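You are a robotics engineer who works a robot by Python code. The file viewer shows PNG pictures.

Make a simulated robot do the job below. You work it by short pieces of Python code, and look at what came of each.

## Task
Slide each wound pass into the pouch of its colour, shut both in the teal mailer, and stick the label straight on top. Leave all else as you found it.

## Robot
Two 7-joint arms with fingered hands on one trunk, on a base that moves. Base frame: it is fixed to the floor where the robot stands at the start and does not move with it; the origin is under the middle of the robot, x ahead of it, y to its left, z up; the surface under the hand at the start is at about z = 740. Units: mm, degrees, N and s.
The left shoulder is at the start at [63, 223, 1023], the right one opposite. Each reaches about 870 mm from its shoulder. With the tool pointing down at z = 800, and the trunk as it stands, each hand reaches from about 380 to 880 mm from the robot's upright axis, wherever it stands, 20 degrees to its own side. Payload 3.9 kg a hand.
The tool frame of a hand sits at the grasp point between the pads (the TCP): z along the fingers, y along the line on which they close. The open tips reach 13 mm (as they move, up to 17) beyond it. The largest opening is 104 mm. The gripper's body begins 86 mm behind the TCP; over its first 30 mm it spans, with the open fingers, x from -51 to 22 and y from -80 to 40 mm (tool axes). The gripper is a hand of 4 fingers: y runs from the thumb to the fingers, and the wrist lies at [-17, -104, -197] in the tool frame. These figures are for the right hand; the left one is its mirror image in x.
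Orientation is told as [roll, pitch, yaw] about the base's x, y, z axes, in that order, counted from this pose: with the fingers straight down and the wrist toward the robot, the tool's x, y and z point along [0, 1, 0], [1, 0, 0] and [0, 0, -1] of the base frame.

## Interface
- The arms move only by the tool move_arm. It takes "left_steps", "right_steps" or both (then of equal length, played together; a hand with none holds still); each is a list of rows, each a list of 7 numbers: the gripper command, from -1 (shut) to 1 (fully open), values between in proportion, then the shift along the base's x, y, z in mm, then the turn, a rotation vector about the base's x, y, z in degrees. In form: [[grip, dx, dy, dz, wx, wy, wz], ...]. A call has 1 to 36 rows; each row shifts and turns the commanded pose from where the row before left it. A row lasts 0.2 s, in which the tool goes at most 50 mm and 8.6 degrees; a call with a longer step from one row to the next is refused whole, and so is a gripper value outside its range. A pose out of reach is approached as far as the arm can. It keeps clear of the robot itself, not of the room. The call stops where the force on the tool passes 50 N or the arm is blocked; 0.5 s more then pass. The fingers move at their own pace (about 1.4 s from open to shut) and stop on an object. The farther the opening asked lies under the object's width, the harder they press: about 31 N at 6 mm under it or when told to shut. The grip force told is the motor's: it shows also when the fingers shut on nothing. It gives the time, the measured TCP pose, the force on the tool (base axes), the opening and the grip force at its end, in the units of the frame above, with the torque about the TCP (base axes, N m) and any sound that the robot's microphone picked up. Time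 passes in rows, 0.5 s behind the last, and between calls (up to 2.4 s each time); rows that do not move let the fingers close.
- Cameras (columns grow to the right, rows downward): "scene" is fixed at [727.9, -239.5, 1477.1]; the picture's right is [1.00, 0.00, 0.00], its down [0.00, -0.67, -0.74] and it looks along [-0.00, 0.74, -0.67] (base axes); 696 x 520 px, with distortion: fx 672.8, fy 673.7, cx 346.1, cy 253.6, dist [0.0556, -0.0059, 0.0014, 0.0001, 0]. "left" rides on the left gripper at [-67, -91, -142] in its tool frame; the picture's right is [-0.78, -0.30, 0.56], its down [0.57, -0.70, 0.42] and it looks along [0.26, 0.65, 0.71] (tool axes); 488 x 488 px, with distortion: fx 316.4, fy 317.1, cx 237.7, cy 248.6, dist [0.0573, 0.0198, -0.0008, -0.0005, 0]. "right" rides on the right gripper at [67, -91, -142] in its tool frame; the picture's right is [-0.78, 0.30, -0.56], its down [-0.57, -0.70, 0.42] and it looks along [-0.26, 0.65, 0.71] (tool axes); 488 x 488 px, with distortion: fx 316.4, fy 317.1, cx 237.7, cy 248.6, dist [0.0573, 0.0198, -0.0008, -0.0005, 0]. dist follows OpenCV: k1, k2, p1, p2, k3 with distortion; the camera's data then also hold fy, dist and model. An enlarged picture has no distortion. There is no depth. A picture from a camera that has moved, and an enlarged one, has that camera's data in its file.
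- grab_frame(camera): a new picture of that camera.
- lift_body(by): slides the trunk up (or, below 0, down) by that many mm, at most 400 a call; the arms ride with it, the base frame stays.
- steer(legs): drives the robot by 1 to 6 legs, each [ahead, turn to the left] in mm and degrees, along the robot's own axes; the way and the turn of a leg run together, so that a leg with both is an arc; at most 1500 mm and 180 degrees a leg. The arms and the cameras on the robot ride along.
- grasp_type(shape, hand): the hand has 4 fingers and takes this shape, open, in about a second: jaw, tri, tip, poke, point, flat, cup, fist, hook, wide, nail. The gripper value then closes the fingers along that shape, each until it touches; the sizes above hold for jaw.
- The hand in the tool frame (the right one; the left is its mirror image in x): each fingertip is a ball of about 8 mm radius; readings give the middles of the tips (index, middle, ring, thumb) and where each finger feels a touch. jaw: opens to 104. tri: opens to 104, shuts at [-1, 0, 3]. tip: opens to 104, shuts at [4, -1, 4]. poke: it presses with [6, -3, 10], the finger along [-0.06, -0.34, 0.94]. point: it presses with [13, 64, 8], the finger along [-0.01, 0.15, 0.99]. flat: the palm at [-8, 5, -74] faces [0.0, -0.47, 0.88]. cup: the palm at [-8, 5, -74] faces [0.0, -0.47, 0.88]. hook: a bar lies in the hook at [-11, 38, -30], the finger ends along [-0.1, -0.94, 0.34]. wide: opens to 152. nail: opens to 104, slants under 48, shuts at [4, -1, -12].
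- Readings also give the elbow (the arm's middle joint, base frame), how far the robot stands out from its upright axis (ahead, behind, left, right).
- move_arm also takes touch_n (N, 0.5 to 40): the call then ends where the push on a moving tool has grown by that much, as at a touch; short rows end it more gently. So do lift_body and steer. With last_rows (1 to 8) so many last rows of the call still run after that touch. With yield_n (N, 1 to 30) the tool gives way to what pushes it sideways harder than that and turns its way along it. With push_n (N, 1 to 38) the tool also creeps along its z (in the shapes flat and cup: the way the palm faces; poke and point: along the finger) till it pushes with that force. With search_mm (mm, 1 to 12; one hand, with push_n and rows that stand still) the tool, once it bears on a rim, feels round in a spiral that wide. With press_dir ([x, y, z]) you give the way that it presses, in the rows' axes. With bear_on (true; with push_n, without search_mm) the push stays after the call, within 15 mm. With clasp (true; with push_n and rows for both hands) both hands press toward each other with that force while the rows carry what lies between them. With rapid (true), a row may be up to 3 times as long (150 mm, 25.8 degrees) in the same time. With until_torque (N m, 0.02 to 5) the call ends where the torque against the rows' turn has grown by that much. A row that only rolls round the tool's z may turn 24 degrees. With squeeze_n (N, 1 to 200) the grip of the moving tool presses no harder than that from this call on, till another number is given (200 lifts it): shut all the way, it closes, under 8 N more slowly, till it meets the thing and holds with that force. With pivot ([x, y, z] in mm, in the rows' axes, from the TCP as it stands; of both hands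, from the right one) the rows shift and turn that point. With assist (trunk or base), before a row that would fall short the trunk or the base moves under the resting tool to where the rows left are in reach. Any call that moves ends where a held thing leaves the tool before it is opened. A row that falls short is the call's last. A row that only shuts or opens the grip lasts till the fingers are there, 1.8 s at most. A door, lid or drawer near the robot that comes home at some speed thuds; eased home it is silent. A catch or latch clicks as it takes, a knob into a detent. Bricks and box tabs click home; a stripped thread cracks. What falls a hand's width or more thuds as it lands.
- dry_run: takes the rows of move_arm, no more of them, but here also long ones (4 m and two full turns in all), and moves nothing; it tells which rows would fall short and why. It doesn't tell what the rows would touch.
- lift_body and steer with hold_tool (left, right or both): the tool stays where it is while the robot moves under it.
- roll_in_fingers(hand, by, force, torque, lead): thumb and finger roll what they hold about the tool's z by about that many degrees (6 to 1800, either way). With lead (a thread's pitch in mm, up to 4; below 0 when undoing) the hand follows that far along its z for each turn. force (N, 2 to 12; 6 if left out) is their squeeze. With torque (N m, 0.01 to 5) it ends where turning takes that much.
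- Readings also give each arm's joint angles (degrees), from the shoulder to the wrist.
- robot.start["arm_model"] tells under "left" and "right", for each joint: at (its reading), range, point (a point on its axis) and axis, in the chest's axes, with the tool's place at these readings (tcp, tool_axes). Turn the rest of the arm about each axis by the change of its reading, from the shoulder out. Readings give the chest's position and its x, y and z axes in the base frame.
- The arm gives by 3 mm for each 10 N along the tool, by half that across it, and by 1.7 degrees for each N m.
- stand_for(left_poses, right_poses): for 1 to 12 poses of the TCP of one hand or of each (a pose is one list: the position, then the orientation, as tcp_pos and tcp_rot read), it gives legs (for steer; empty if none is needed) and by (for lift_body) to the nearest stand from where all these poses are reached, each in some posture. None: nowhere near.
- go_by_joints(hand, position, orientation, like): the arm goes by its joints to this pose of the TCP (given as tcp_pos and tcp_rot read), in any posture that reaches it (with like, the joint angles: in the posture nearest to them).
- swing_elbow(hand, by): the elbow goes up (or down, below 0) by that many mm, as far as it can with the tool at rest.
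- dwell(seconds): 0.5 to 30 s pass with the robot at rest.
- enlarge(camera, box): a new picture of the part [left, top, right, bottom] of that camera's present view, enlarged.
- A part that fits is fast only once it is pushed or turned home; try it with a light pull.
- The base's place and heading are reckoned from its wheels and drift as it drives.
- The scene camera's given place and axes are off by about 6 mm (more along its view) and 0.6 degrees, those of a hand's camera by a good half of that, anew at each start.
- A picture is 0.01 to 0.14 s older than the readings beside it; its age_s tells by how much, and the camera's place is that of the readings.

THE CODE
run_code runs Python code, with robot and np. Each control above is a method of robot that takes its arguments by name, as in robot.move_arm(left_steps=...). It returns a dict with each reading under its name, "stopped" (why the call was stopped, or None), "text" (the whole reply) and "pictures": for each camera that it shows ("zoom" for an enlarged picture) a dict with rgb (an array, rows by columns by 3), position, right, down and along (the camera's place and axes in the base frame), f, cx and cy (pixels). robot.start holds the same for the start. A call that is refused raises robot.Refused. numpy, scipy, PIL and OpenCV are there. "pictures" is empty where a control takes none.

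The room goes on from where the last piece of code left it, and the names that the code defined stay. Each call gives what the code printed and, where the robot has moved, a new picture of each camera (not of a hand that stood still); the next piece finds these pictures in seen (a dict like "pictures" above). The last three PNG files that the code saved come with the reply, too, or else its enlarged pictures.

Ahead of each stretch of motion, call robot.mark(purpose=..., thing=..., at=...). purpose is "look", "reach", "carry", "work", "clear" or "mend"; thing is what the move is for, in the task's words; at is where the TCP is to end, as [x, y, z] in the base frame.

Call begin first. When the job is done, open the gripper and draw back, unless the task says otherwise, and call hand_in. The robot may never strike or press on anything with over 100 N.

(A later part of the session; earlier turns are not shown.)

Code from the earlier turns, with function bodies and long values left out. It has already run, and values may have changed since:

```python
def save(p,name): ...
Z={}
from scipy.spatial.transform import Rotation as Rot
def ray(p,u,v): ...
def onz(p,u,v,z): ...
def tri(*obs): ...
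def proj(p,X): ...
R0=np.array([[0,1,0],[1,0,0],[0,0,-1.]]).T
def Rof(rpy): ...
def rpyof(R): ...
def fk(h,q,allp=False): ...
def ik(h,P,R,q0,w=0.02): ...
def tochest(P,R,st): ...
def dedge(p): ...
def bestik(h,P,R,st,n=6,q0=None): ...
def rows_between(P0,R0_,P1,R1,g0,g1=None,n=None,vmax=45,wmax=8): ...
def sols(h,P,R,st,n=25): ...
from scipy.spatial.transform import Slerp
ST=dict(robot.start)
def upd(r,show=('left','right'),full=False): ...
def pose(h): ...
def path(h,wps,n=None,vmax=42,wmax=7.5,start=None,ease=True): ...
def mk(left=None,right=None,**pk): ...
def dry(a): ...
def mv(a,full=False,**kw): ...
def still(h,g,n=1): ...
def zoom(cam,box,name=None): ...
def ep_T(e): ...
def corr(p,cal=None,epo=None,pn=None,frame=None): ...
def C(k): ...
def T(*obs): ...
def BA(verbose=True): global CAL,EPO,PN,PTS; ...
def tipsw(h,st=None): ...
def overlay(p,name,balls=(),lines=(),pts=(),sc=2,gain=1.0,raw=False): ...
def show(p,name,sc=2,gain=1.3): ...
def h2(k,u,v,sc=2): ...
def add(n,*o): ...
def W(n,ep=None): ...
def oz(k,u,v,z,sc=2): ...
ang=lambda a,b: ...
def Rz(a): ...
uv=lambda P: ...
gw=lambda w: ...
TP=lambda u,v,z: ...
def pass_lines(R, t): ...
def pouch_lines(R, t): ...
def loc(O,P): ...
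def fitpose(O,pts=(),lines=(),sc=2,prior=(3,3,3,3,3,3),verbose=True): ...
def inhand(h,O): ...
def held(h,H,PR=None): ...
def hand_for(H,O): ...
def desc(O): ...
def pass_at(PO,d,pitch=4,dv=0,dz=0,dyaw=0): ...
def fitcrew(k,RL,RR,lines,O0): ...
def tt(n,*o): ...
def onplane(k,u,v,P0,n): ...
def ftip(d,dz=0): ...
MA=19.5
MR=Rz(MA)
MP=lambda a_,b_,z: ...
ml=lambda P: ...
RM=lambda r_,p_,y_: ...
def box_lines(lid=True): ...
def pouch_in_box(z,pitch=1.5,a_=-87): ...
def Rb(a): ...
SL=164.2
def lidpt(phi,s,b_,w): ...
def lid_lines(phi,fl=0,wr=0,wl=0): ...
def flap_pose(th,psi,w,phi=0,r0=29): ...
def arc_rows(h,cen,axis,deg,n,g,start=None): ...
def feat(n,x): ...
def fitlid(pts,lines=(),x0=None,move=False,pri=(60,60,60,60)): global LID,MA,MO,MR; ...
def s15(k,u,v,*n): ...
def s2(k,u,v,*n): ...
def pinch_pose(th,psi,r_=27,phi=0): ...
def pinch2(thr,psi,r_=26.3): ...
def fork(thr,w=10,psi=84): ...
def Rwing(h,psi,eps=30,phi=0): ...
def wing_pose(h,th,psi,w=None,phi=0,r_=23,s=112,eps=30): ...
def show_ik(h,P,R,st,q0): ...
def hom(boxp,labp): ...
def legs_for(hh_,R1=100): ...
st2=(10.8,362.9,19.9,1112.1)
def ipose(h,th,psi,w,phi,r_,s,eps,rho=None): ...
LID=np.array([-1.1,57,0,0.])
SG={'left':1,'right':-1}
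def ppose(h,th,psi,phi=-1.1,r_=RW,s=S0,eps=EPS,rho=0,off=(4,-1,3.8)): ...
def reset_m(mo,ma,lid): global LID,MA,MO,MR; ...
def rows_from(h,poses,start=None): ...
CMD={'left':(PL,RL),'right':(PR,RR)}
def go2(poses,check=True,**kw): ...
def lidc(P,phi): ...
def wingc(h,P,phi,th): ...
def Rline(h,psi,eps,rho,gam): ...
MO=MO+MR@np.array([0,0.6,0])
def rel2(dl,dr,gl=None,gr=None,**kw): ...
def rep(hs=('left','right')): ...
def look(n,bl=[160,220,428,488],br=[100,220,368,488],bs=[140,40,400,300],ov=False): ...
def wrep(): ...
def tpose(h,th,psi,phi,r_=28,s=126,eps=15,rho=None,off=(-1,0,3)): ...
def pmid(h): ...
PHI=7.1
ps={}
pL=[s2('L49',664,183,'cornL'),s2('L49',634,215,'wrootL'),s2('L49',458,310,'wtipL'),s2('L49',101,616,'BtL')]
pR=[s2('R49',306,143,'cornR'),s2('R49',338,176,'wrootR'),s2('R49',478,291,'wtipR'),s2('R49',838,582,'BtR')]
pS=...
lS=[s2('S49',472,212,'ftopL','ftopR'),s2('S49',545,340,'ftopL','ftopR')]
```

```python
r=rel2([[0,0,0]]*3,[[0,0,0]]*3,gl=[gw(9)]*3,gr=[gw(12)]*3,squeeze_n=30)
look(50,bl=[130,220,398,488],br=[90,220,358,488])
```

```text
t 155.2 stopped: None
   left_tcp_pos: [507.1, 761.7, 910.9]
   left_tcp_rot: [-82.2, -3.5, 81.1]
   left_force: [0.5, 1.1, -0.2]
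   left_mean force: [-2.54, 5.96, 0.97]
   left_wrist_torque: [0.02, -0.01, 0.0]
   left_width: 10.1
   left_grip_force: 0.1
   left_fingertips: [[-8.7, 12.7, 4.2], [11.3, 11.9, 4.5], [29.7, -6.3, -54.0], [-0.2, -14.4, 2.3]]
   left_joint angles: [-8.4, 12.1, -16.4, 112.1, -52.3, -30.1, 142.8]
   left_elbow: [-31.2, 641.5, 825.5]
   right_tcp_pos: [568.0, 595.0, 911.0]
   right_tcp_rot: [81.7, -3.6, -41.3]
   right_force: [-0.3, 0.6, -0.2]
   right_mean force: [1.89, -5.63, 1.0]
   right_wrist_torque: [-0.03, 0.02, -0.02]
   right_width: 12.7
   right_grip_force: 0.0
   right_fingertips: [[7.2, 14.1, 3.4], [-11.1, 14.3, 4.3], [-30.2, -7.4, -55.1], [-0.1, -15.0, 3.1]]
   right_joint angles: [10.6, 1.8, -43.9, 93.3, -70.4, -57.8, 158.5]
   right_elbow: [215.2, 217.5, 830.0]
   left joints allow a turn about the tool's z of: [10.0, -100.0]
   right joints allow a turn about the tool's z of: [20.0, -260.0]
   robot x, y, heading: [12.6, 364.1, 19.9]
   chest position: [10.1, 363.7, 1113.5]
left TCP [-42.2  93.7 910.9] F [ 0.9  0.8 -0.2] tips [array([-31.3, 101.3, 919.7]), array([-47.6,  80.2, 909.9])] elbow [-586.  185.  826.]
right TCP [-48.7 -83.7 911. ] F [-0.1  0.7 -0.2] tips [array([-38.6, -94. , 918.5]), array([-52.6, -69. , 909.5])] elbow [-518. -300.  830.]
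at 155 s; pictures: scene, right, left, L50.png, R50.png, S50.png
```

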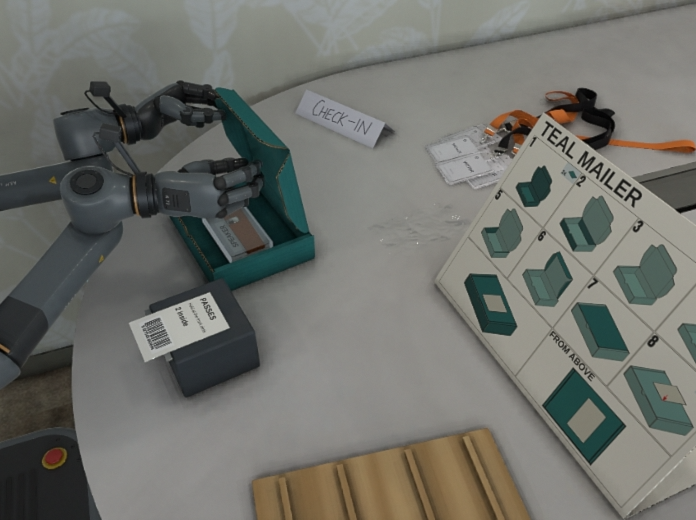

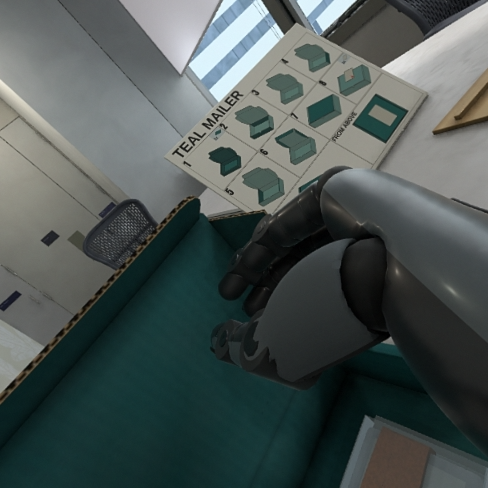

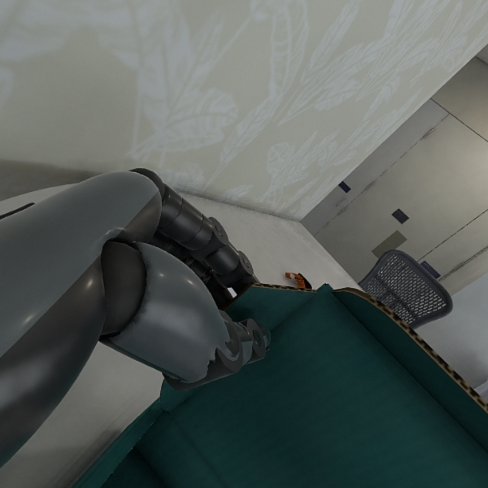

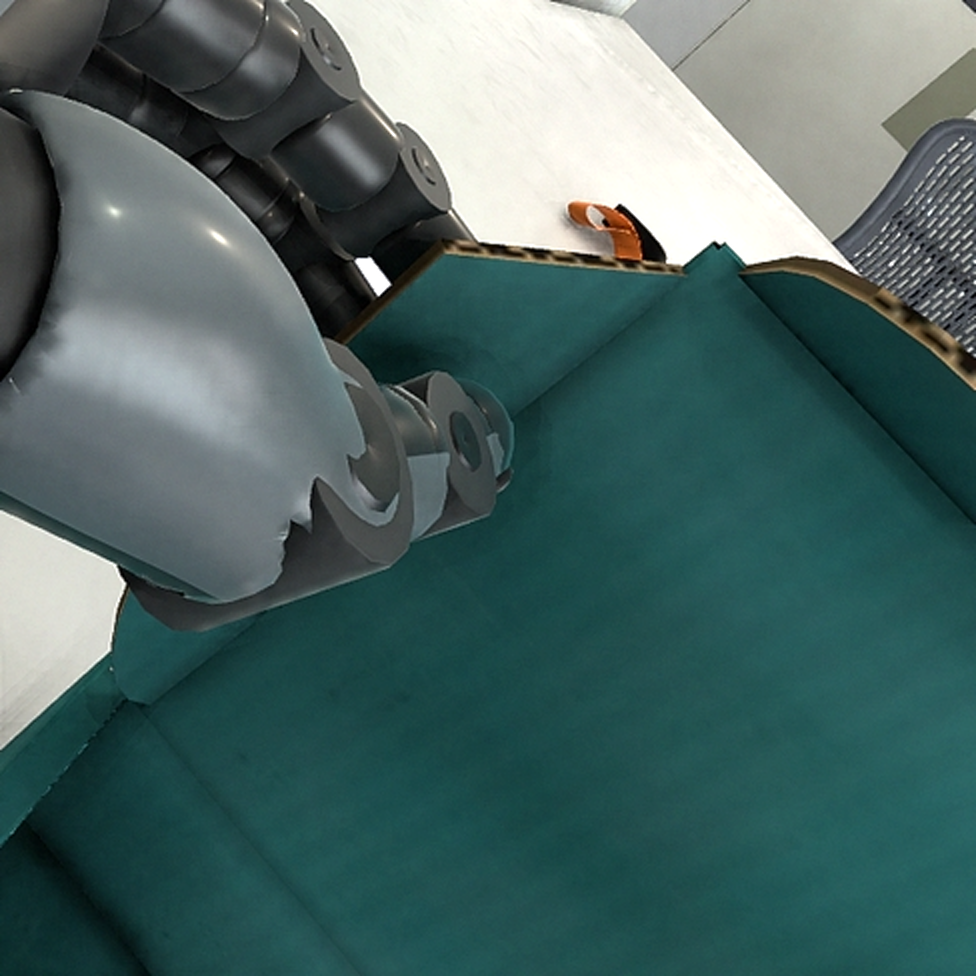

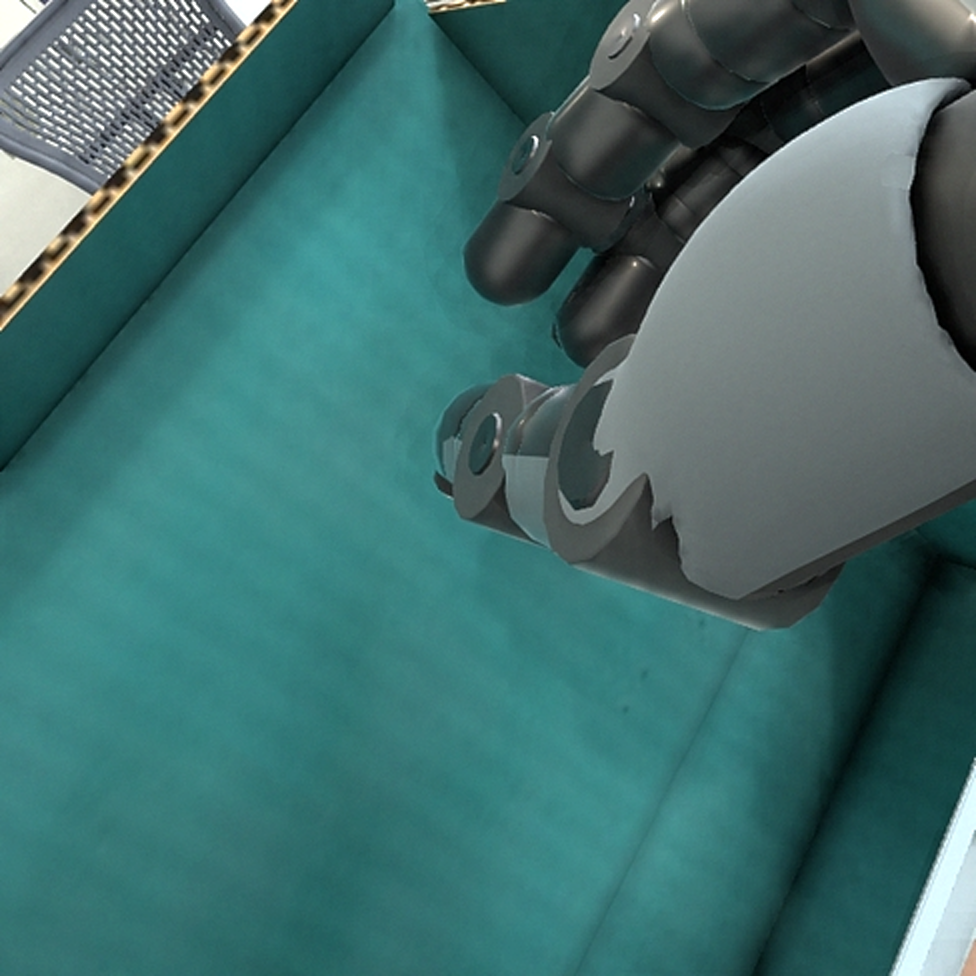

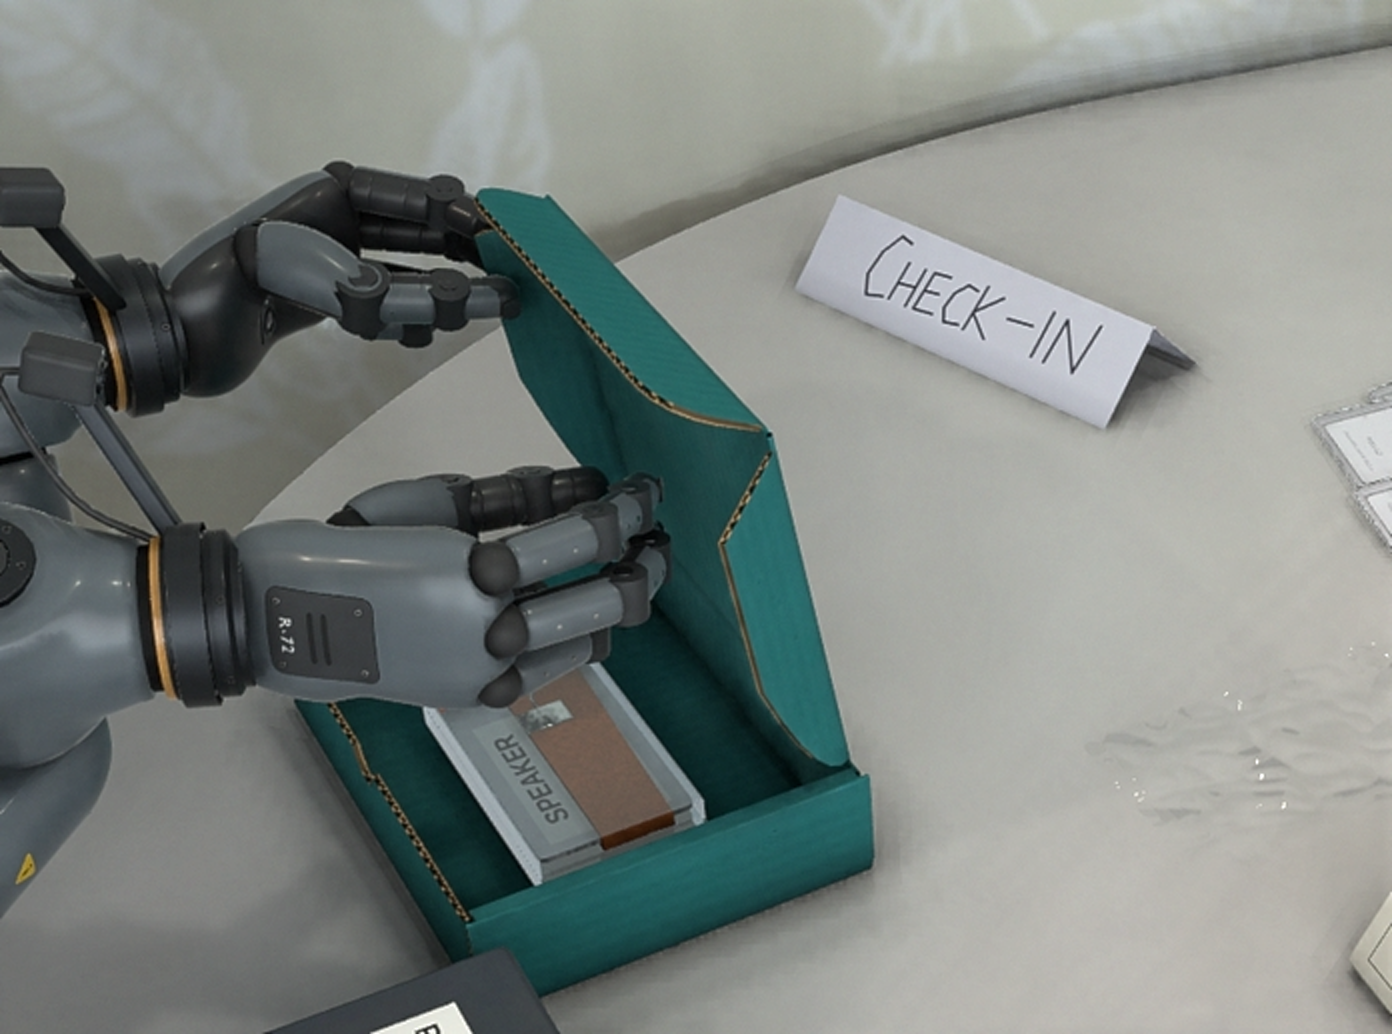

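```python
Z['R50b']=zoom('right',[130,150,330,350]);show(Z['R50b'],'R50b.png',2,1.7)
pL=[s2('L50',720,245,'cornL'),s2('L50',682,272,'wrootL'),s2('L50',444,246,'wtipL')]
pS=[s2('S50',548,197,'cornL'),s2('S50',771,435,'cornR'),s2('S50',874,868,'BbR'),s2('S50',870,776,'BtR'),s2('S50',466,925,'FtR'),s2('S50',722,543,'wtipR'),s2('S50',769,452,'wrootR'),s2('S50',761,695,'wbendR'),s2('S50',477,234,'wtipL')]
lS=[s2('S50',500,232,'ftopL','ftopR'),s2('S50',640,383,'ftopL','ftopR'),s2('S50',545,992,'FbR','BbR'),s2('S50',332,705,'FtR','FtL')]
MO=MO+[25,0,0];MA=33;MR=Rz(MA);LID[:]=[7,58,55,45]
fitlid(pL+pS,lS,move=True,pri=(20,5,40,40));print(MO,MA)
for h,th in(('left',LID[3]),('right',LID[2])): print(h,[wingc(h,x,LID[0],th).round(1) for x in tipsw(h)[[0,1,3]]])
overlay(Z['S50'],'S50.png',lines=box_lines()+lid_lines(*LID),sc=2,gain=1.4)
```

```text
lid,flap,wingR,wingL [ 7.7 59.1 60.1 37.2] box moved [ -3.4 -18.5  -4.1] res [-1.1 10.  -2.  12.2 -1.6  1.4  3.1 -1.4 -0.9 -1.5 -0.2 -0.5 -1.7 -0.9 -1.3  0.1  0.1 -1.4  2.4 -0.8  0.8 -2.4  6.6 -3.3  2.3 -1.7 -0.3  0.1]
[603.1 672.4   0. ] 28.94303668737206
left [array([132.4,  30.5,   9.3]), array([112.9,  34.6,   6.9]), array([125.2,  27.3, -18.1])]
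right [array([135.3,  16.4, -54.3]), array([117.4,  20.5, -54.5]), array([127.9,  13.7, -83.2])]
at 155 s; pictures: R50b.png, S50.png
```

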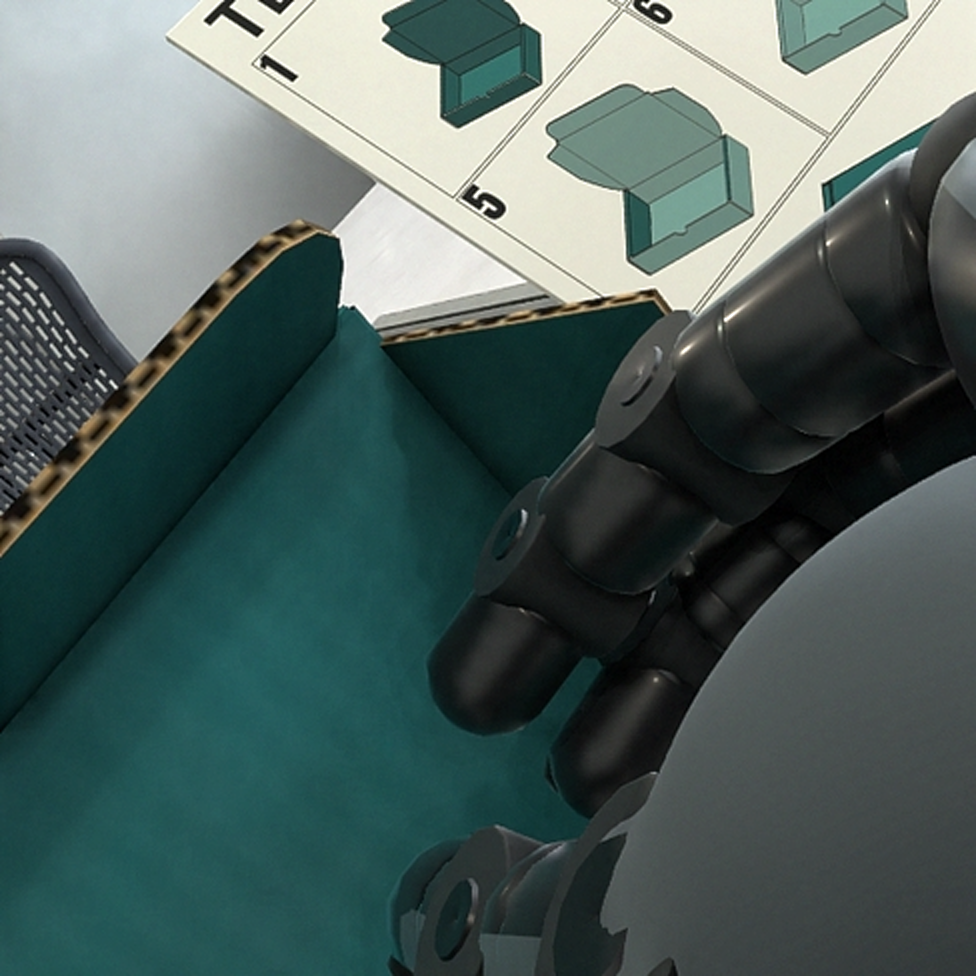

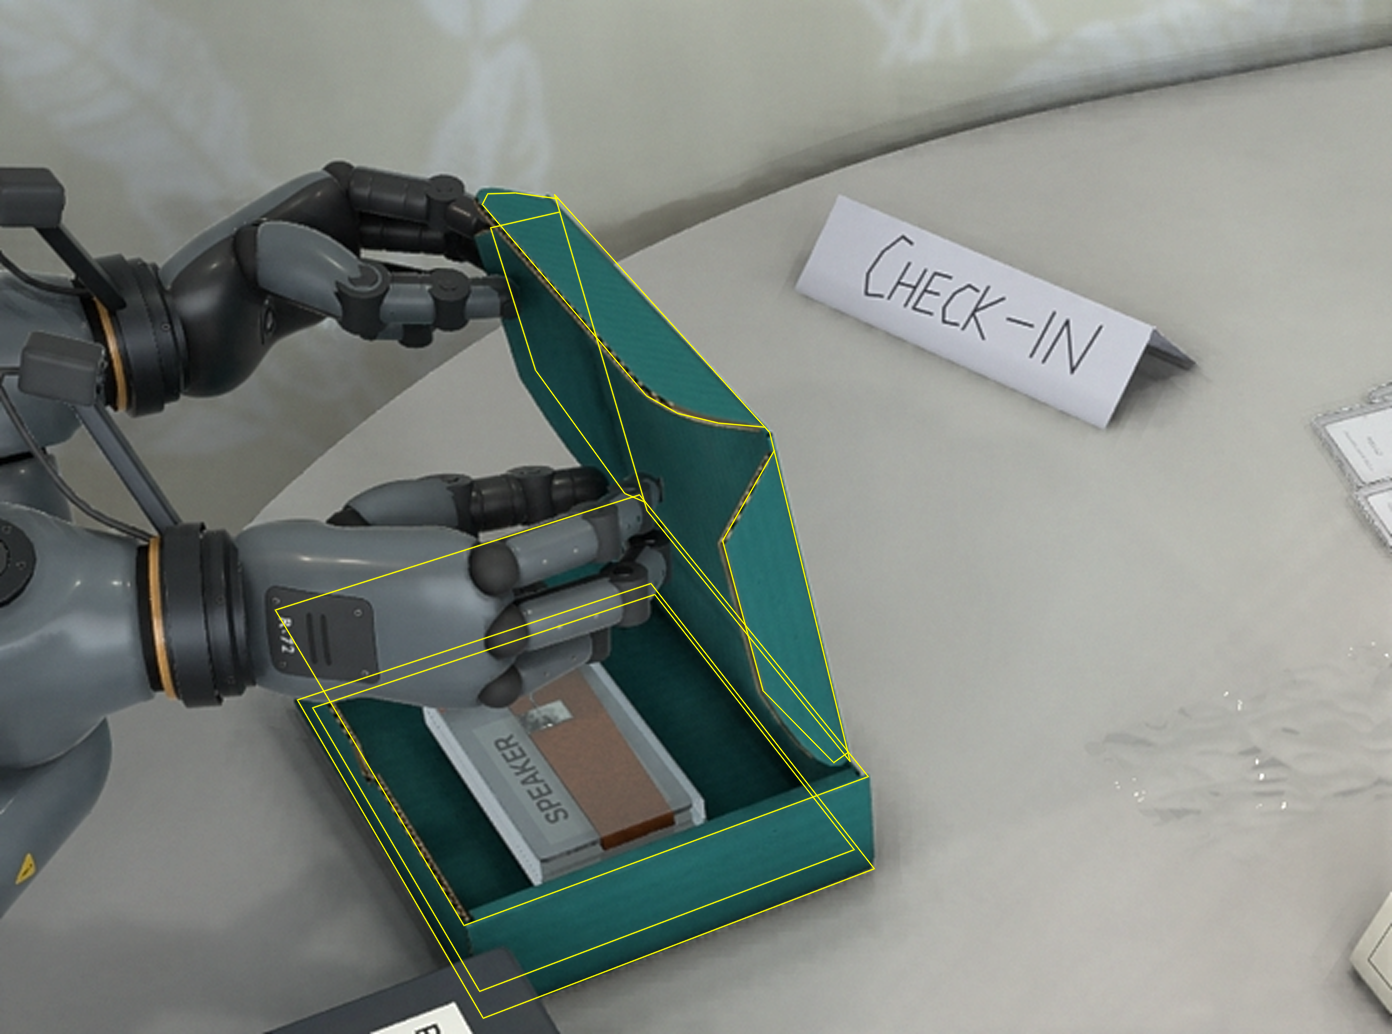

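```python
def hand_caps(h,w,shape='tri'):
    f=np.clip(w/104,0,1);L=lambda a_,b_:np.array(a_,float)*(1-f)+np.array(b_,float)*f
    ch=[[(L([7,8,4],[12,59,3]),8),(L([8,20,-13],[12,63,-20]),10.5),(L([10,31,-35],[12,58,-45]),11.5),(np.array([12,28,-80.]),12)],
        [(L([-11,8,4],[-11,60,4]),8),(L([-11,20,-13],[-11,63,-20]),10.5),(L([-11,31,-35],[-11,58,-45]),11.5),(np.array([-11,28,-80.]),12)],
        [(np.array([-30,-7,-54.]),8),(np.array([-31,12,-40.]),10.5),(np.array([-33,30,-42.]),11.5),(np.array([-35,28,-80.]),12)],
        [(L([0,-9,3],[0,-60,1]),8),(L([0,-22,-18],[0,-59,-24]),11),(L([0,-36,-47],[0,-55,-55]),15),(np.array([-2,-48,-95.]),22)]]
    S=[];N=[]
    for nm,c in zip(['index','middle','ring','thumb'],ch):
        for j,((p,r1),(q,r2)) in enumerate(zip(c[:-1],c[1:])):
            for t_ in np.linspace(0,1,4,endpoint=False): S.append([*(p+(q-p)*t_),r1+(r2-r1)*t_]);N.append(f'{nm}{j}.{int(t_*4)}')
    for x in(-28,-10,3):
        for y,z in((15,-92),(-10,-100),(-35,-115),(-60,-140),(-85,-170)): S.append([x,y,z,22 if z>-130 else 36]);N.append('palm')
    S.append([67,-91,-142,28]);N.append('cam');S.append([-17,-104,-197,60]);N.append('wrist')
    S=np.array(S);S[:,0]*=-SG[h];return S,N
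CW=102
def lid_cloud(phi,fl,wr,wl,base=True):
    P=[];f=np.radians(fl)
    for s in np.arange(0,SL+.1,SL/33):
        for y in np.linspace(-CW,CW,42): P.append(lidpt(phi,s,y,0))
    for r_ in np.linspace(0,40,11):
        hw=np.interp(r_,[0,19,33,40],[98,98,93,81])
        for y in np.linspace(-hw,hw,50): P.append(lidpt(phi,SL+r_*np.cos(f),y,r_*np.sin(f)))
    for sg,t_ in((-1,wr),(1,wl)):
        t_=np.radians(t_)
        for r_ in np.linspace(0,37.5,16):
            for s in np.linspace(np.interp(r_,[0,9.5,20,31,37.5],[5,8,20,42,71]),156-r_/3,50): P.append(lidpt(phi,s,sg*(CW+r_*np.cos(t_)),r_*np.sin(t_)))
    if base:
        for z in(789,775,760):
            for x in np.linspace(-167,0,40):
                for y in(-112,-106.5,106.5,112): P.append(MP(x,y,z))
            for y in np.linspace(-112,112,50): P.append(MP(-167,y,z));P.append(MP(0,y,z))
    return np.array(P)
from scipy.spatial import cKDTree
def clear(h,P,R,w,tree,k=1):
    S,N=hand_caps(h,w);X=S[:,:3]@R.T+P;d=tree.query(X)[0]-S[:,3]-1.5;o=np.argsort(d)[:k]
    return [(N[i],round(d[i],1)) for i in o]
def check_rows(h,rows,tree,start=None):
    P,R=pose(h) if start is None else start;out=[]
    for r_ in rows:
        P=P+r_[1:4];R=Rot.from_rotvec(r_[4:],degrees=True).as_matrix()@R;out.append(clear(h,P,R,(r_[0]+1)*52,tree)[0])
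    print(h,out)
def RB(h,rho,yaw=50,tilt=5):
    sg=-SG[h];return MR@Rb(-rho)@Rot.from_euler('x',sg*tilt,degrees=True).as_matrix()@Rz(sg*yaw)@R0
def wpt(h,phi,th,r_,s,n):
    t_=np.radians(th);return lidpt(phi,s,SG[h]*(CW+r_*np.cos(t_)+n*np.sin(t_)),r_*np.sin(t_)-n*np.cos(t_))
def bpose(h,phi,th,r_,s,n,w,rel=-20):
    R=RB(h,phi+rel);return wpt(h,phi,th,r_,s,n)-R@[0,-(w/2+8.5),3],R
def idx(h,P,R,w): return P+R@[-SG[h]*(7+5*w/104),w/2+7.3,3.7]
PHI=7.7
WB={}
for h,th,r_ in(('left',96,27),('right',103,18)):
    for w in range(30,100):
        P,R=bpose(h,PHI,th,r_,130,8.5,w);c=lidc(idx(h,P,R,w),PHI)
        if c[2]<-11.5: WB[h]=w;print(h,w,c);break
tree=cKDTree(lid_cloud(PHI,59,103,96))
for h,th,r_ in(('left',96,27),('right',103,18)): print(clear(h,*bpose(h,PHI,th,r_,130,8.5,WB[h]),WB[h],tree,8))
tree0=cKDTree(lid_cloud(PHI,59,60,37))
for h,th,r_ in(('left',37,33),('right',60,23.5)): print(clear(h,*bpose(h,PHI,th,r_,130,13,WB[h]),WB[h],tree0,8))
for h,th,r_ in(('left',96,27),('right',103,18)):
    q=np.array(ST[h+'_joint angles']);q[6]=30;q[4]=60;q[1]=40
    for phi in(7.7,30,50,68): q=show_ik(h,*bpose(h,phi,th,r_,130,8.5,WB[h]),st2,q)
```

```text
left 59 [120.7  44.2 -12. ]
right 45 [122.7 -53.9 -12. ]
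[('thumb0.0', np.float64(-0.9)), ('thumb0.1', np.float64(-0.4)), ('thumb0.2', np.float64(0.2)), ('thumb0.3', np.float64(0.8)), ('thumb1.0', np.float64(2.1)), ('index0.0', np.float64(2.9)), ('thumb1.3', np.float64(4.6)), ('thumb1.1', np.float64(4.9))]
[('thumb0.0', np.float64(-0.9)), ('thumb0.1', np.float64(-0.0)), ('thumb0.2', np.float64(0.8)), ('thumb0.3', np.float64(1.6)), ('thumb1.0', np.float64(2.5)), ('index0.0', np.float64(2.9)), ('thumb1.1', np.float64(4.5)), ('thumb1.2', np.float64(5.1))]
[('thumb0.0', np.float64(3.9)), ('thumb0.1', np.float64(5.0)), ('thumb0.2', np.float64(6.1)), ('thumb0.3', np.float64(7.4)), ('thumb1.0', np.float64(10.0)), ('thumb1.1', np.float64(14.3)), ('thumb1.2', np.float64(19.4)), ('index0.0', np.float64(21.0))]
[('thumb0.0', np.float64(3.8)), ('thumb0.1', np.float64(5.0)), ('thumb0.2', np.float64(6.3)), ('thumb0.3', np.float64(7.5)), ('index0.0', np.float64(8.4)), ('thumb1.0', np.float64(9.3)), ('index0.1', np.float64(10.7)), ('thumb1.1', np.float64(12.8))]
left 0.1 [ 45.  46. -25.  94.  75. -81.   2.] elbow [-322.  357. 1000.] wrist [ -33.  187. 1110.]
left 0.1 [ 24.  49. -21. 121.  52. -66.   5.] elbow [-399.  403.  949.] wrist [-152.  186. 1074.]
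left 0.1 [  4.  44. -23. 131.  22. -49.   1.] elbow [-490.  407.  898.] wrist [-240.  187. 1005.]
left 0.1 [-13.  30. -25. 128.  -2. -26. -10.] elbow [-586.  365.  859.] wrist [-295.  187.  920.]
right 0.1 [ 65.  25. -37.  70.  77. -80. -10.] elbow [-354. -306. 1035.] wrist [ -30. -190. 1112.]
right 0.1 [ 43.  33. -36. 105.  56. -66.  -5.] elbow [-430. -365.  956.] wrist [-149. -190. 1077.]
right 0.1 [ 24.  34. -37. 119.  32. -49.  -8.] elbow [-515. -374.  897.] wrist [-239. -190. 1009.]
right 0.1 [  6.  29. -38. 119.  13. -27. -18.] elbow [-599. -347.  855.] wrist [-294. -190.  924.]
at 155 s; pictures: none, as the robot has not moved
```

```python
def RB(h,rho,yaw=50,tilt=8):
    sg=-SG[h];return MR@Rb(-rho)@Rot.from_euler('x',sg*tilt,degrees=True).as_matrix()@Rz(sg*yaw)@R0
tree0=cKDTree(lid_cloud(PHI,59,60,37))
PRE={'left':bpose('left',PHI,37,32.5,130,15,WB['left']),'right':bpose('right',PHI,60,23.5,130,15,WB['right'])}
wp={}
for h in SG:
    P,R=pose(h);P1,R1=PRE[h];sl=Slerp([0,1],Rot.from_matrix([R,R1]));print(h,ml(P),ml(P1),np.degrees(Rot.from_matrix(R1@R.T).magnitude()))
    f=lambda t_:sl(t_).as_matrix()
    if h=='left': wp[h]=[(MP(-68,150,915),f(.14),gw(36)),(MP(-55,182,930),f(.42),gw(50)),(MP(-12,168,935),f(.74),gw(59)),(P1+MR@[8,12,6],f(.95),None),(P1,R1,None)]
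    else: wp[h]=[(MP(-100,-82,918),f(.14),gw(25)),(MP(-88,-160,935),f(.42),gw(38)),(MP(-25,-168,938),f(.74),gw(45)),(P1+MR@[8,-12,6],f(.95),None),(P1,R1,None)]
a=mk(left=wp['left'],right=wp['right'],wmax=8.2)
for h in SG: check_rows(h,a[h+'_steps'],tree0)
dry(a)
```

```text
left [-40.8 124.6 910.9] [  0.1 108.6 919.5] 115.87173729084381
right [-68.2 -50.8 911. ] [  -9.6 -103.6  919. ] 129.6207008613644
left [('index0.0', np.float64(-1.6)), ('index0.0', np.float64(6.0)), ('index0.0', np.float64(17.1)), ('index0.0', np.float64(21.2)), ('index0.0', np.float64(26.1)), ('index0.0', np.float64(32.3)), ('index0.0', np.float64(38.1)), ('index0.0', np.float64(41.9)), ('index0.0', np.float64(42.2)), ('index0.0', np.float64(41.4)), ('index0.0', np.float64(41.1)), ('index0.0', np.float64(42.2)), ('index0.0', np.float64(43.5)), ('thumb0.0', np.float64(42.3)), ('thumb0.0', np.float64(39.5)), ('thumb0.0', np.float64(32.4)), ('thumb0.0', np.float64(25.1)), ('thumb0.0', np.float64(18.9)), ('thumb0.0', np.float64(11.5)), ('thumb0.0', np.float64(5.9))]
right [('index1.2', np.float64(32.6)), ('index1.0', np.float64(31.7)), ('index0.3', np.float64(31.7)), ('index0.1', np.float64(30.3)), ('index0.0', np.float64(26.7)), ('index0.0', np.float64(27.1)), ('index0.0', np.float64(31.7)), ('index0.0', np.float64(36.1)), ('index0.0', np.float64(36.4)), ('index0.0', np.float64(37.4)), ('index0.0', np.float64(40.7)), ('index0.0', np.float64(44.0)), ('index0.0', np.float64(45.3)), ('index0.0', np.float64(43.0)), ('index0.0', np.float64(35.6)), ('index0.0', np.float64(25.1)), ('index0.0', np.float64(20.6)), ('thumb0.0', np.float64(19.0)), ('thumb0.0', np.float64(12.0)), ('thumb0.0', np.float64(5.8))]
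DRY [20, 20] every row is in reach
left fingertips at the last pose, as now bent (base frame): [[560.0, 754.0, 918.0], [565.0, 771.0, 913.0], [560.0, 808.0, 965.0], [537.0, 771.0, 918.0]]
right fingertips at the last pose, as now bent (base frame): [[639.0, 592.0, 917.0], [656.0, 588.0, 913.0], [685.0, 563.0, 966.0], [640.0, 562.0, 917.0]]
at 155 s; pictures: scene
```

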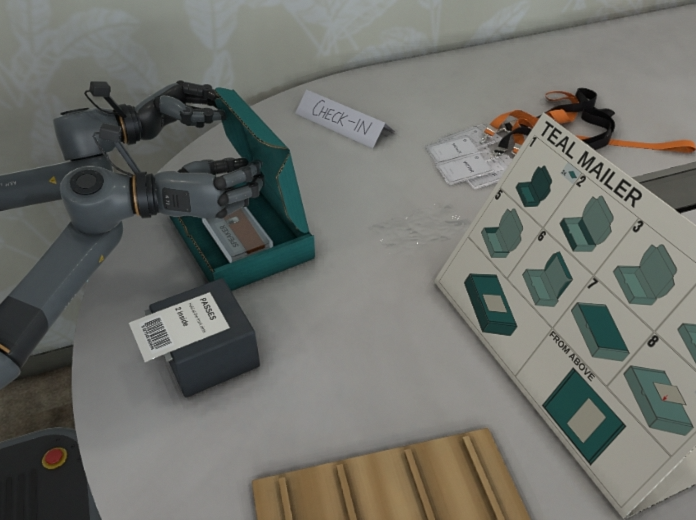

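```python
for i,w_ in enumerate((20,28,34)): a['left_steps'][i][0]=max(a['left_steps'][i][0],gw(w_))
robot.mark(purpose='mend',thing='side wings of the teal mailer',at=PRE['right'][0].round().tolist())
mv(a);rep()
for h in SG: print(h,'err',MR.T@(pose(h)[0]-PRE[h][0]),np.degrees(Rot.from_matrix(pose(h)[1]@PRE[h][1].T).magnitude()))
look(51,bl=[130,220,398,488],br=[90,220,358,488],ov=True)
```

```text
t 159.7 stopped: None
   left_tcp_pos: [549.8, 766.5, 920.7]
   left_tcp_rot: [-14.4, 2.0, -20.3]
   left_force: [-0.1, 0.2, -1.5]
   left_wrist_torque: [0.02, 0.03, 0.02]
   left_width: 58.8
   left_grip_force: 0.1
   left_fingertips: [[-9.5, 37.4, 4.4], [10.5, 37.1, 4.4], [29.7, -6.3, -54.0], [0.2, -37.6, 2.9]]
   left_joint angles: [77.9, 68.1, -86.0, 70.0, -47.0, 52.4, 147.0]
   left_elbow: [138.3, 863.9, 1147.5]
   right_tcp_pos: [643.1, 577.5, 918.6]
   right_tcp_rot: [14.5, 1.8, 78.4]
   right_force: [-0.2, -0.1, 1.2]
   right_wrist_torque: [-0.01, 0.02, -0.02]
   right_width: 43.4
   right_grip_force: 0.0
   right_fingertips: [[10.1, 29.9, 3.4], [-10.7, 30.1, 4.0], [-29.6, -7.3, -54.0], [0.8, -31.0, 3.5]]
   right_joint angles: [104.9, 35.2, -132.4, 56.3, 5.4, 49.6, 120.3]
   right_elbow: [444.7, 239.3, 1205.1]
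   left joints allow a turn about the tool's z of: [60.0, -20.0]
   right joints allow a turn about the tool's z of: [40.0, -20.0]
   robot x, y, heading: [12.6, 364.1, 19.9]
   chest position: [10.3, 363.3, 1111.1]
left TCP [ -1.1 108.1 920.7] F [ 0.   0.2 -1.5] tips [array([ 15.4,  73.1, 917.5]), array([-26.1, 136.3, 919.2])] elbow [-314.  393. 1147.]
right TCP [ -11.  -102.4  918.6] F [-0.2  0.   1.2] tips [array([  0.4, -72.8, 916.9]), array([ -32.4, -125. ,  916.4])] elbow [-348. -302. 1205.]
left err [-1.3 -0.4  1.2] 0.21464086539814425
right err [-1.3  1.2 -0.4] 0.11475790276647808
at 160 s; pictures: scene, right, left, L51.png, R51.png, S51.png
```

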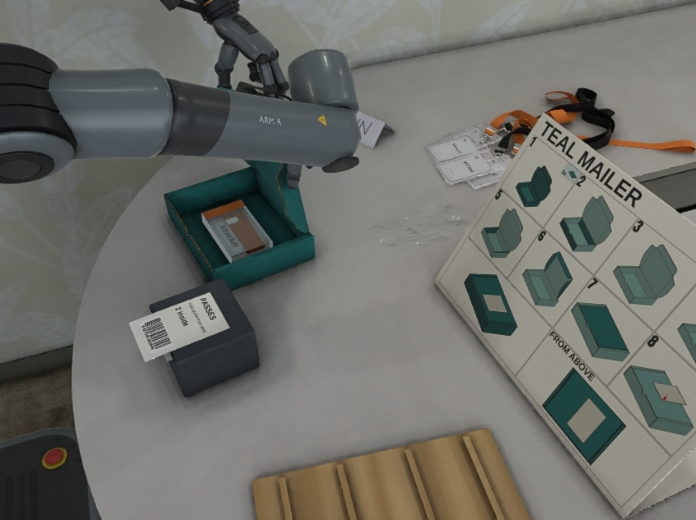

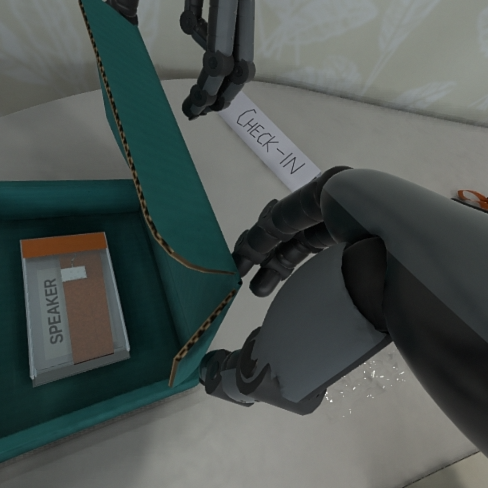

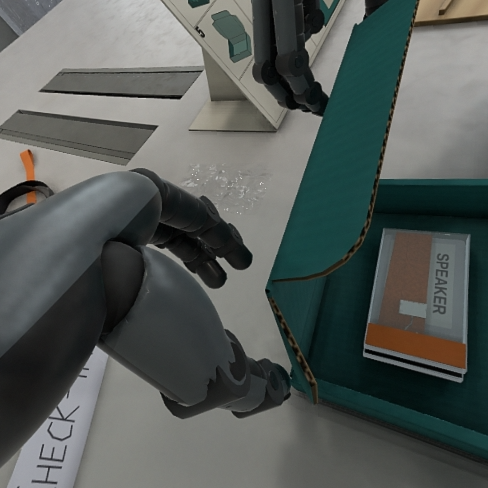

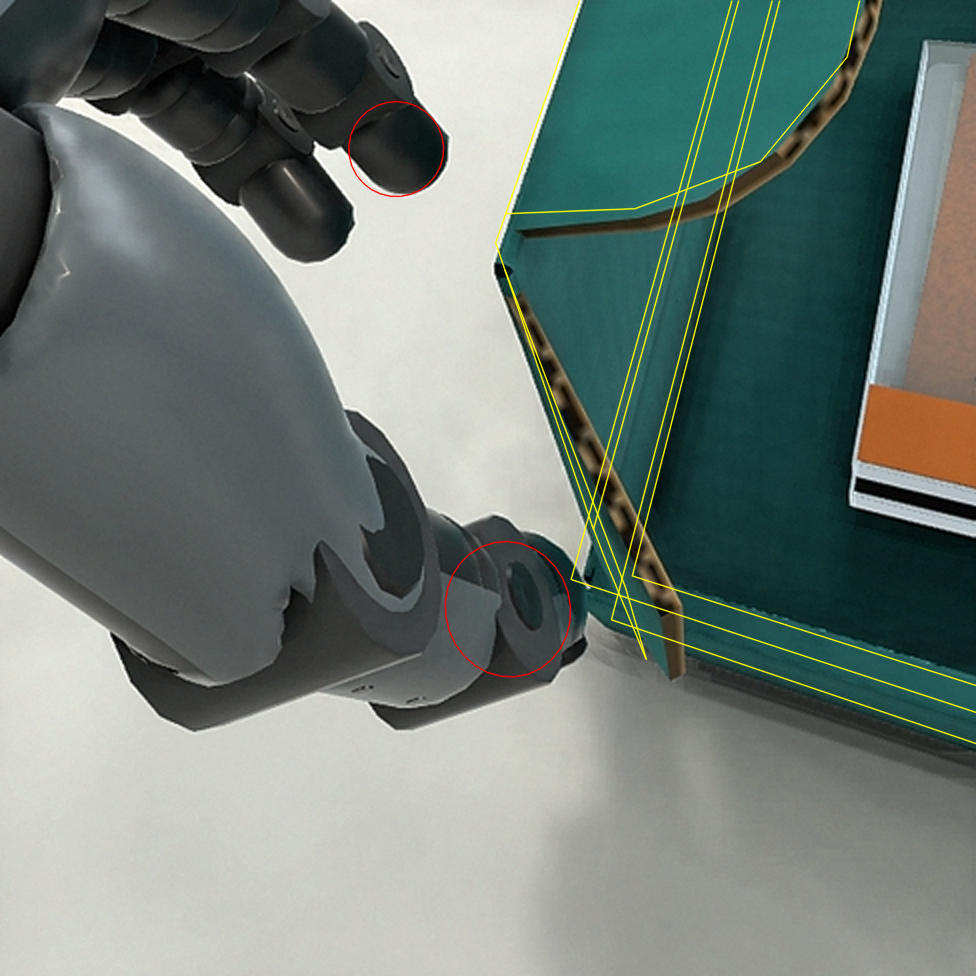

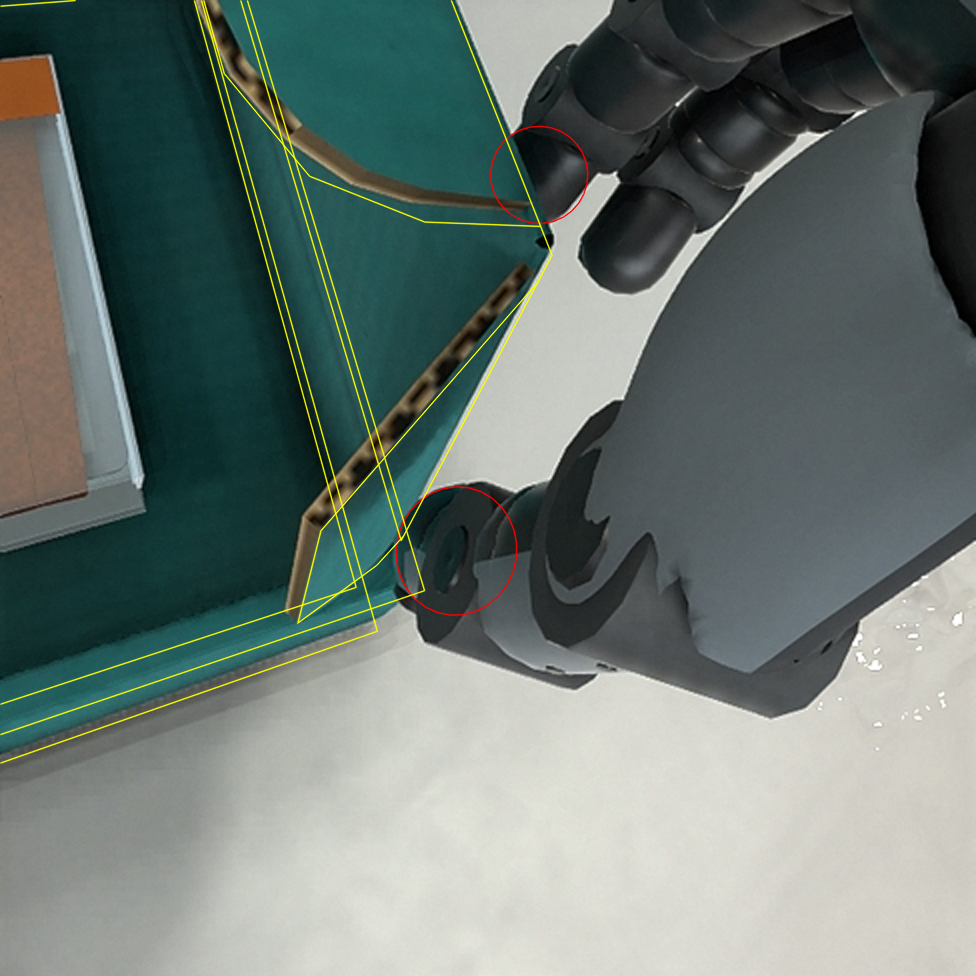

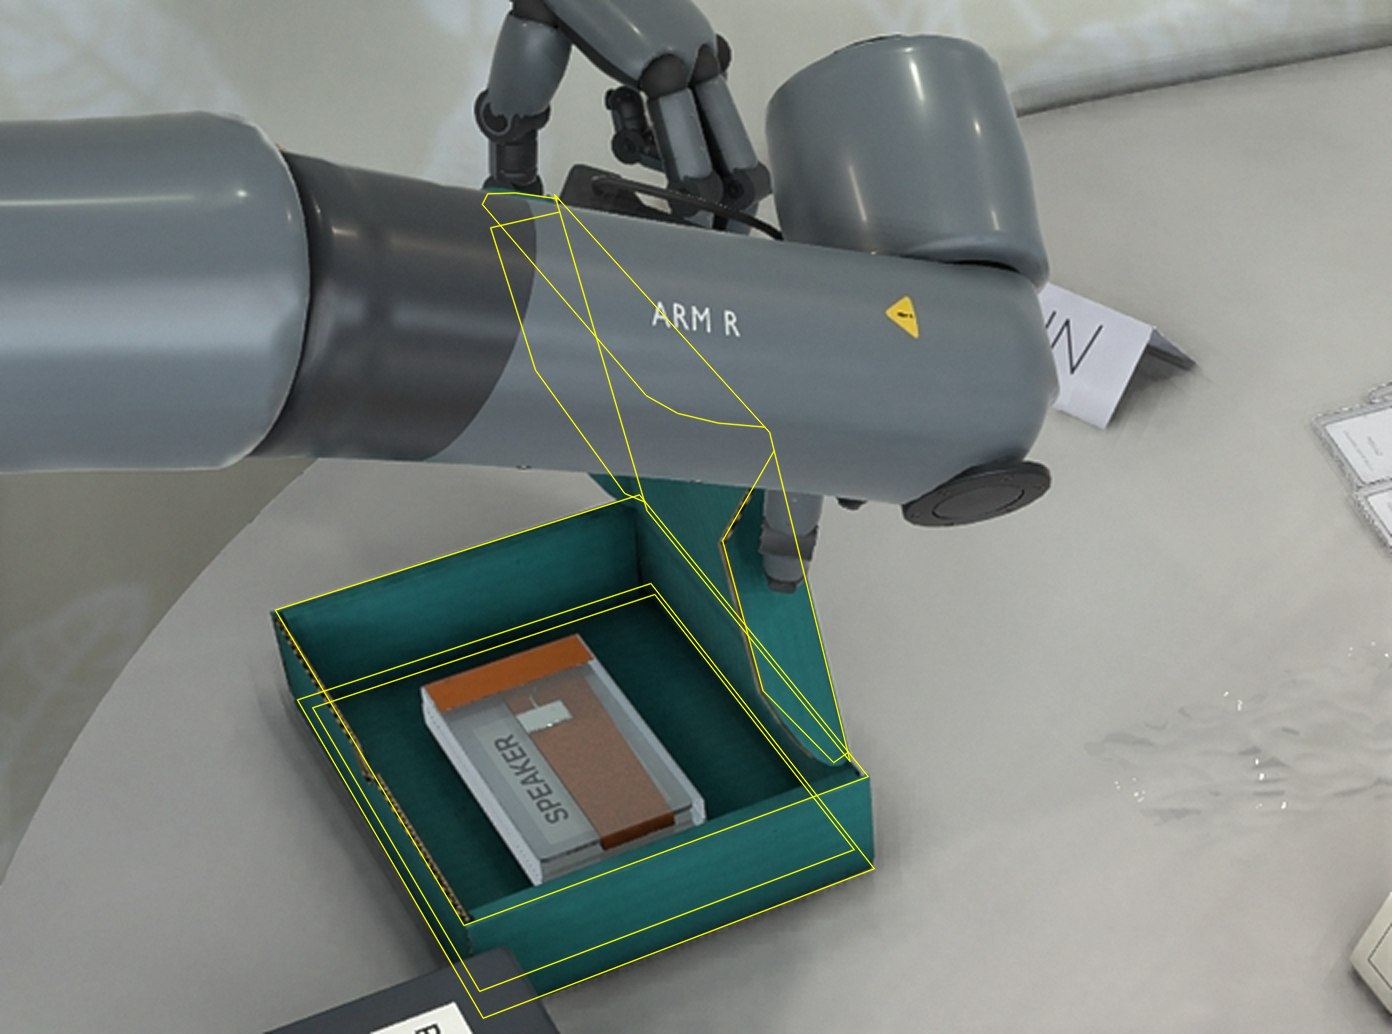

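```python
def both_fit(n,pL,lL,pR,lR,pS=(),lS=(),pri=(20,5,40,40)):
    f=lambda k,L:[s2(k+str(n),*x) for x in L]
    fitlid(f('L',pL)+f('R',pR)+f('S',pS),f('L',lL)+f('R',lR)+f('S',lS),move=True,pri=pri);print(MO,MA)
    for h,th in(('left',LID[3]),('right',LID[2])):
        t_=tipsw(h);print(h,'thumb (s,r,n)',wingc(h,t_[3],LID[0],th).round(1),'index (s,b,w)',lidc(t_[0],LID[0]).round(1))
both_fit(51,[(503,270,'cornL'),(516,298,'wrootL'),(676,607,'wtipL'),(676,678,'wbendL')],[(583,0,'cornL','cornR'),(872,5,'ftopL','ftopR')],
  [(545,240,'cornR'),(525,270,'wrootR'),(311,521,'wtipR'),(293,615,'wbendR')],[(452,0,'cornL','cornR'),(207,5,'ftopL','ftopR')],
  [(272,612,'FtL'),(466,925,'FtR'),(870,776,'BtR'),(874,868,'BbR'),(640,494,'BtL')])
```

```text
lid,flap,wingR,wingL [ 8.1 56.4 59.3 43.1] box moved [-1.9  2.1  0.5] res [ 2.4 -2.3  0.1 -3.2 -2.  -2.7 -0.1 -4.3 -2.8 -1.   0.6 -2.5  2.2 -2.4  1.6 -2.1 -0.7 -1.1 -1.4 -1.1 -2.8 -3.  -1.3 -2.6 -2.9 -0.5 -5.7  0.2 -3.8
 -0.3]
[601.3 674.5   0. ] 29.445201359844926
left thumb (s,r,n) [131.3  27.8  18.3] index (s,b,w) [123.9  70.3 -34.7]
right thumb (s,r,n) [129.7  26.   15.3] index (s,b,w) [125.6 -75.5 -18.5]
at 160 s; pictures: none, as the robot has not moved
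```

```python
PHI=8.1;CW=101.5
WB={'left':56,'right':50}
sched={'left':[(43,13.5,0),(43,9.5,0),(49,8.5,1),(58,8.5,2.2),(68,8.5,3.5),(78,8.5,4.7),(87,8.5,5.5),(94,8.5,6),(97,8.5,6)],
       'right':[(59,12,0),(59,9.5,0),(64,8.5,1),(72,8.5,2.2),(81,8.5,3.5),(90,8.5,4.7),(97,8.5,5.5),(101,8.5,6),(102,8.5,6)]}
R0w={'left':31.6,'right':25.7};ps={}
for h in SG:
    CMD[h]=pose(h);ps[h]=[];th0=sched[h][0][0]
    for th,n_,ex in sched[h]:
        P,R=bpose(h,PHI,th,R0w[h]-7*np.radians(th-th0),130,n_,WB[h]);ps[h].append((P-MR@[0,SG[h]*ex,0],R,gw(WB[h])))
    print(np.round(rows_from(h,ps[h]),1)[:,1:4]@MR)
robot.mark(purpose='work',thing='side wings of the teal mailer',at=ps['right'][-1][0].round().tolist())
r=go2(ps)
look(52,bl=[130,220,398,488],br=[90,220,358,488])
```

```text
[[-6.3  1.1 -1.8]
 [-2.9 -2.7 -0.4]
 [-3.1 -3.9 -0.4]
 [-3.  -4.9 -0.4]
 [-2.5 -5.7 -0.4]
 [-1.6 -5.7 -0.2]
 [-0.8 -4.9 -0.1]
 [-0.1 -3.7  0. ]
 [ 0.1 -1.3  0. ]]
[[-0.6  5.  -0.2]
 [-1.3  2.1 -0.2]
 [-1.7  3.7 -0.2]
 [-1.5  4.3 -0.2]
 [-1.1  4.8 -0.2]
 [-0.6  4.7 -0.1]
 [-0.   3.4  0. ]
 [ 0.1  2.   0. ]
 [ 0.1  0.3  0. ]]
DRY [9, 9] every row is in reach
left fingertips at the last pose, as now bent (base frame): [[580.0, 706.0, 914.0], [587.0, 725.0, 909.0], [558.0, 771.0, 961.0], [513.0, 741.0, 914.0]]
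right fingertips at the last pose, as now bent (base frame): [[619.0, 632.0, 916.0], [639.0, 627.0, 911.0], [664.0, 586.0, 964.0], [617.0, 570.0, 917.0]]
t 161.9 stopped: None
   left_tcp_pos: [547.3, 729.5, 915.2]
   left_tcp_rot: [-14.3, 1.7, -19.9]
   left_force: [-3.5, 5.0, -0.7]
   left_wrist_torque: [-0.04, 0.02, -0.1]
   left_width: 55.2
   left_grip_force: 0.1
   left_fingertips: [[-9.8, 35.2, 3.8], [10.5, 36.2, 3.5], [29.7, -6.3, -54.0], [0.4, -37.9, 1.5]]
   left_touch: [-, -, -, [-2.6, -31.6, 1.8]]
   left_joint angles: [78.9, 68.7, -86.9, 76.6, -50.3, 47.8, 153.2]
   left_elbow: [137.4, 864.0, 1152.9]
   right_tcp_pos: [624.9, 599.5, 917.3]
   right_tcp_rot: [14.5, 1.8, 78.6]
   right_force: [2.4, -3.9, -1.5]
   right_wrist_torque: [0.03, 0.0, 0.11]
   right_width: 50.4
   right_grip_force: 0.0
   right_fingertips: [[10.3, 33.6, 4.8], [-10.7, 32.9, 3.9], [-29.6, -7.3, -54.0], [0.6, -35.0, 3.1]]
   right_touch: [-, -, -, [1.7, -27.8, 3.3]]
   right_joint angles: [104.3, 34.6, -127.6, 57.5, -0.6, 47.5, 125.1]
   right_elbow: [444.7, 238.4, 1204.4]
   left joints allow a turn about the tool's z of: [70.0, -10.0]
   right joints allow a turn about the tool's z of: [30.0, -30.0]
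   robot x, y, heading: [12.6, 364.1, 19.9]
   chest position: [10.6, 363.2, 1111.4]
left err [-0.1  0.8 -1.7] F [-0.6  6.1 -0.7] tips [array([ -5. ,  41. , 912.9]), array([-44.6, 103.2, 914.8])] elbow [-311.  393. 1153.]
right err [ 1.5 -2.4 -0.3] F [ 0.2 -4.6 -1.5] tips [array([ -2.8, -44.3, 914.2]), array([ -40.2, -102.6,  915.5])] elbow [-351. -303. 1204.]
at 163 s; pictures: scene, right, left, L52.png, R52.png, S52.png
```

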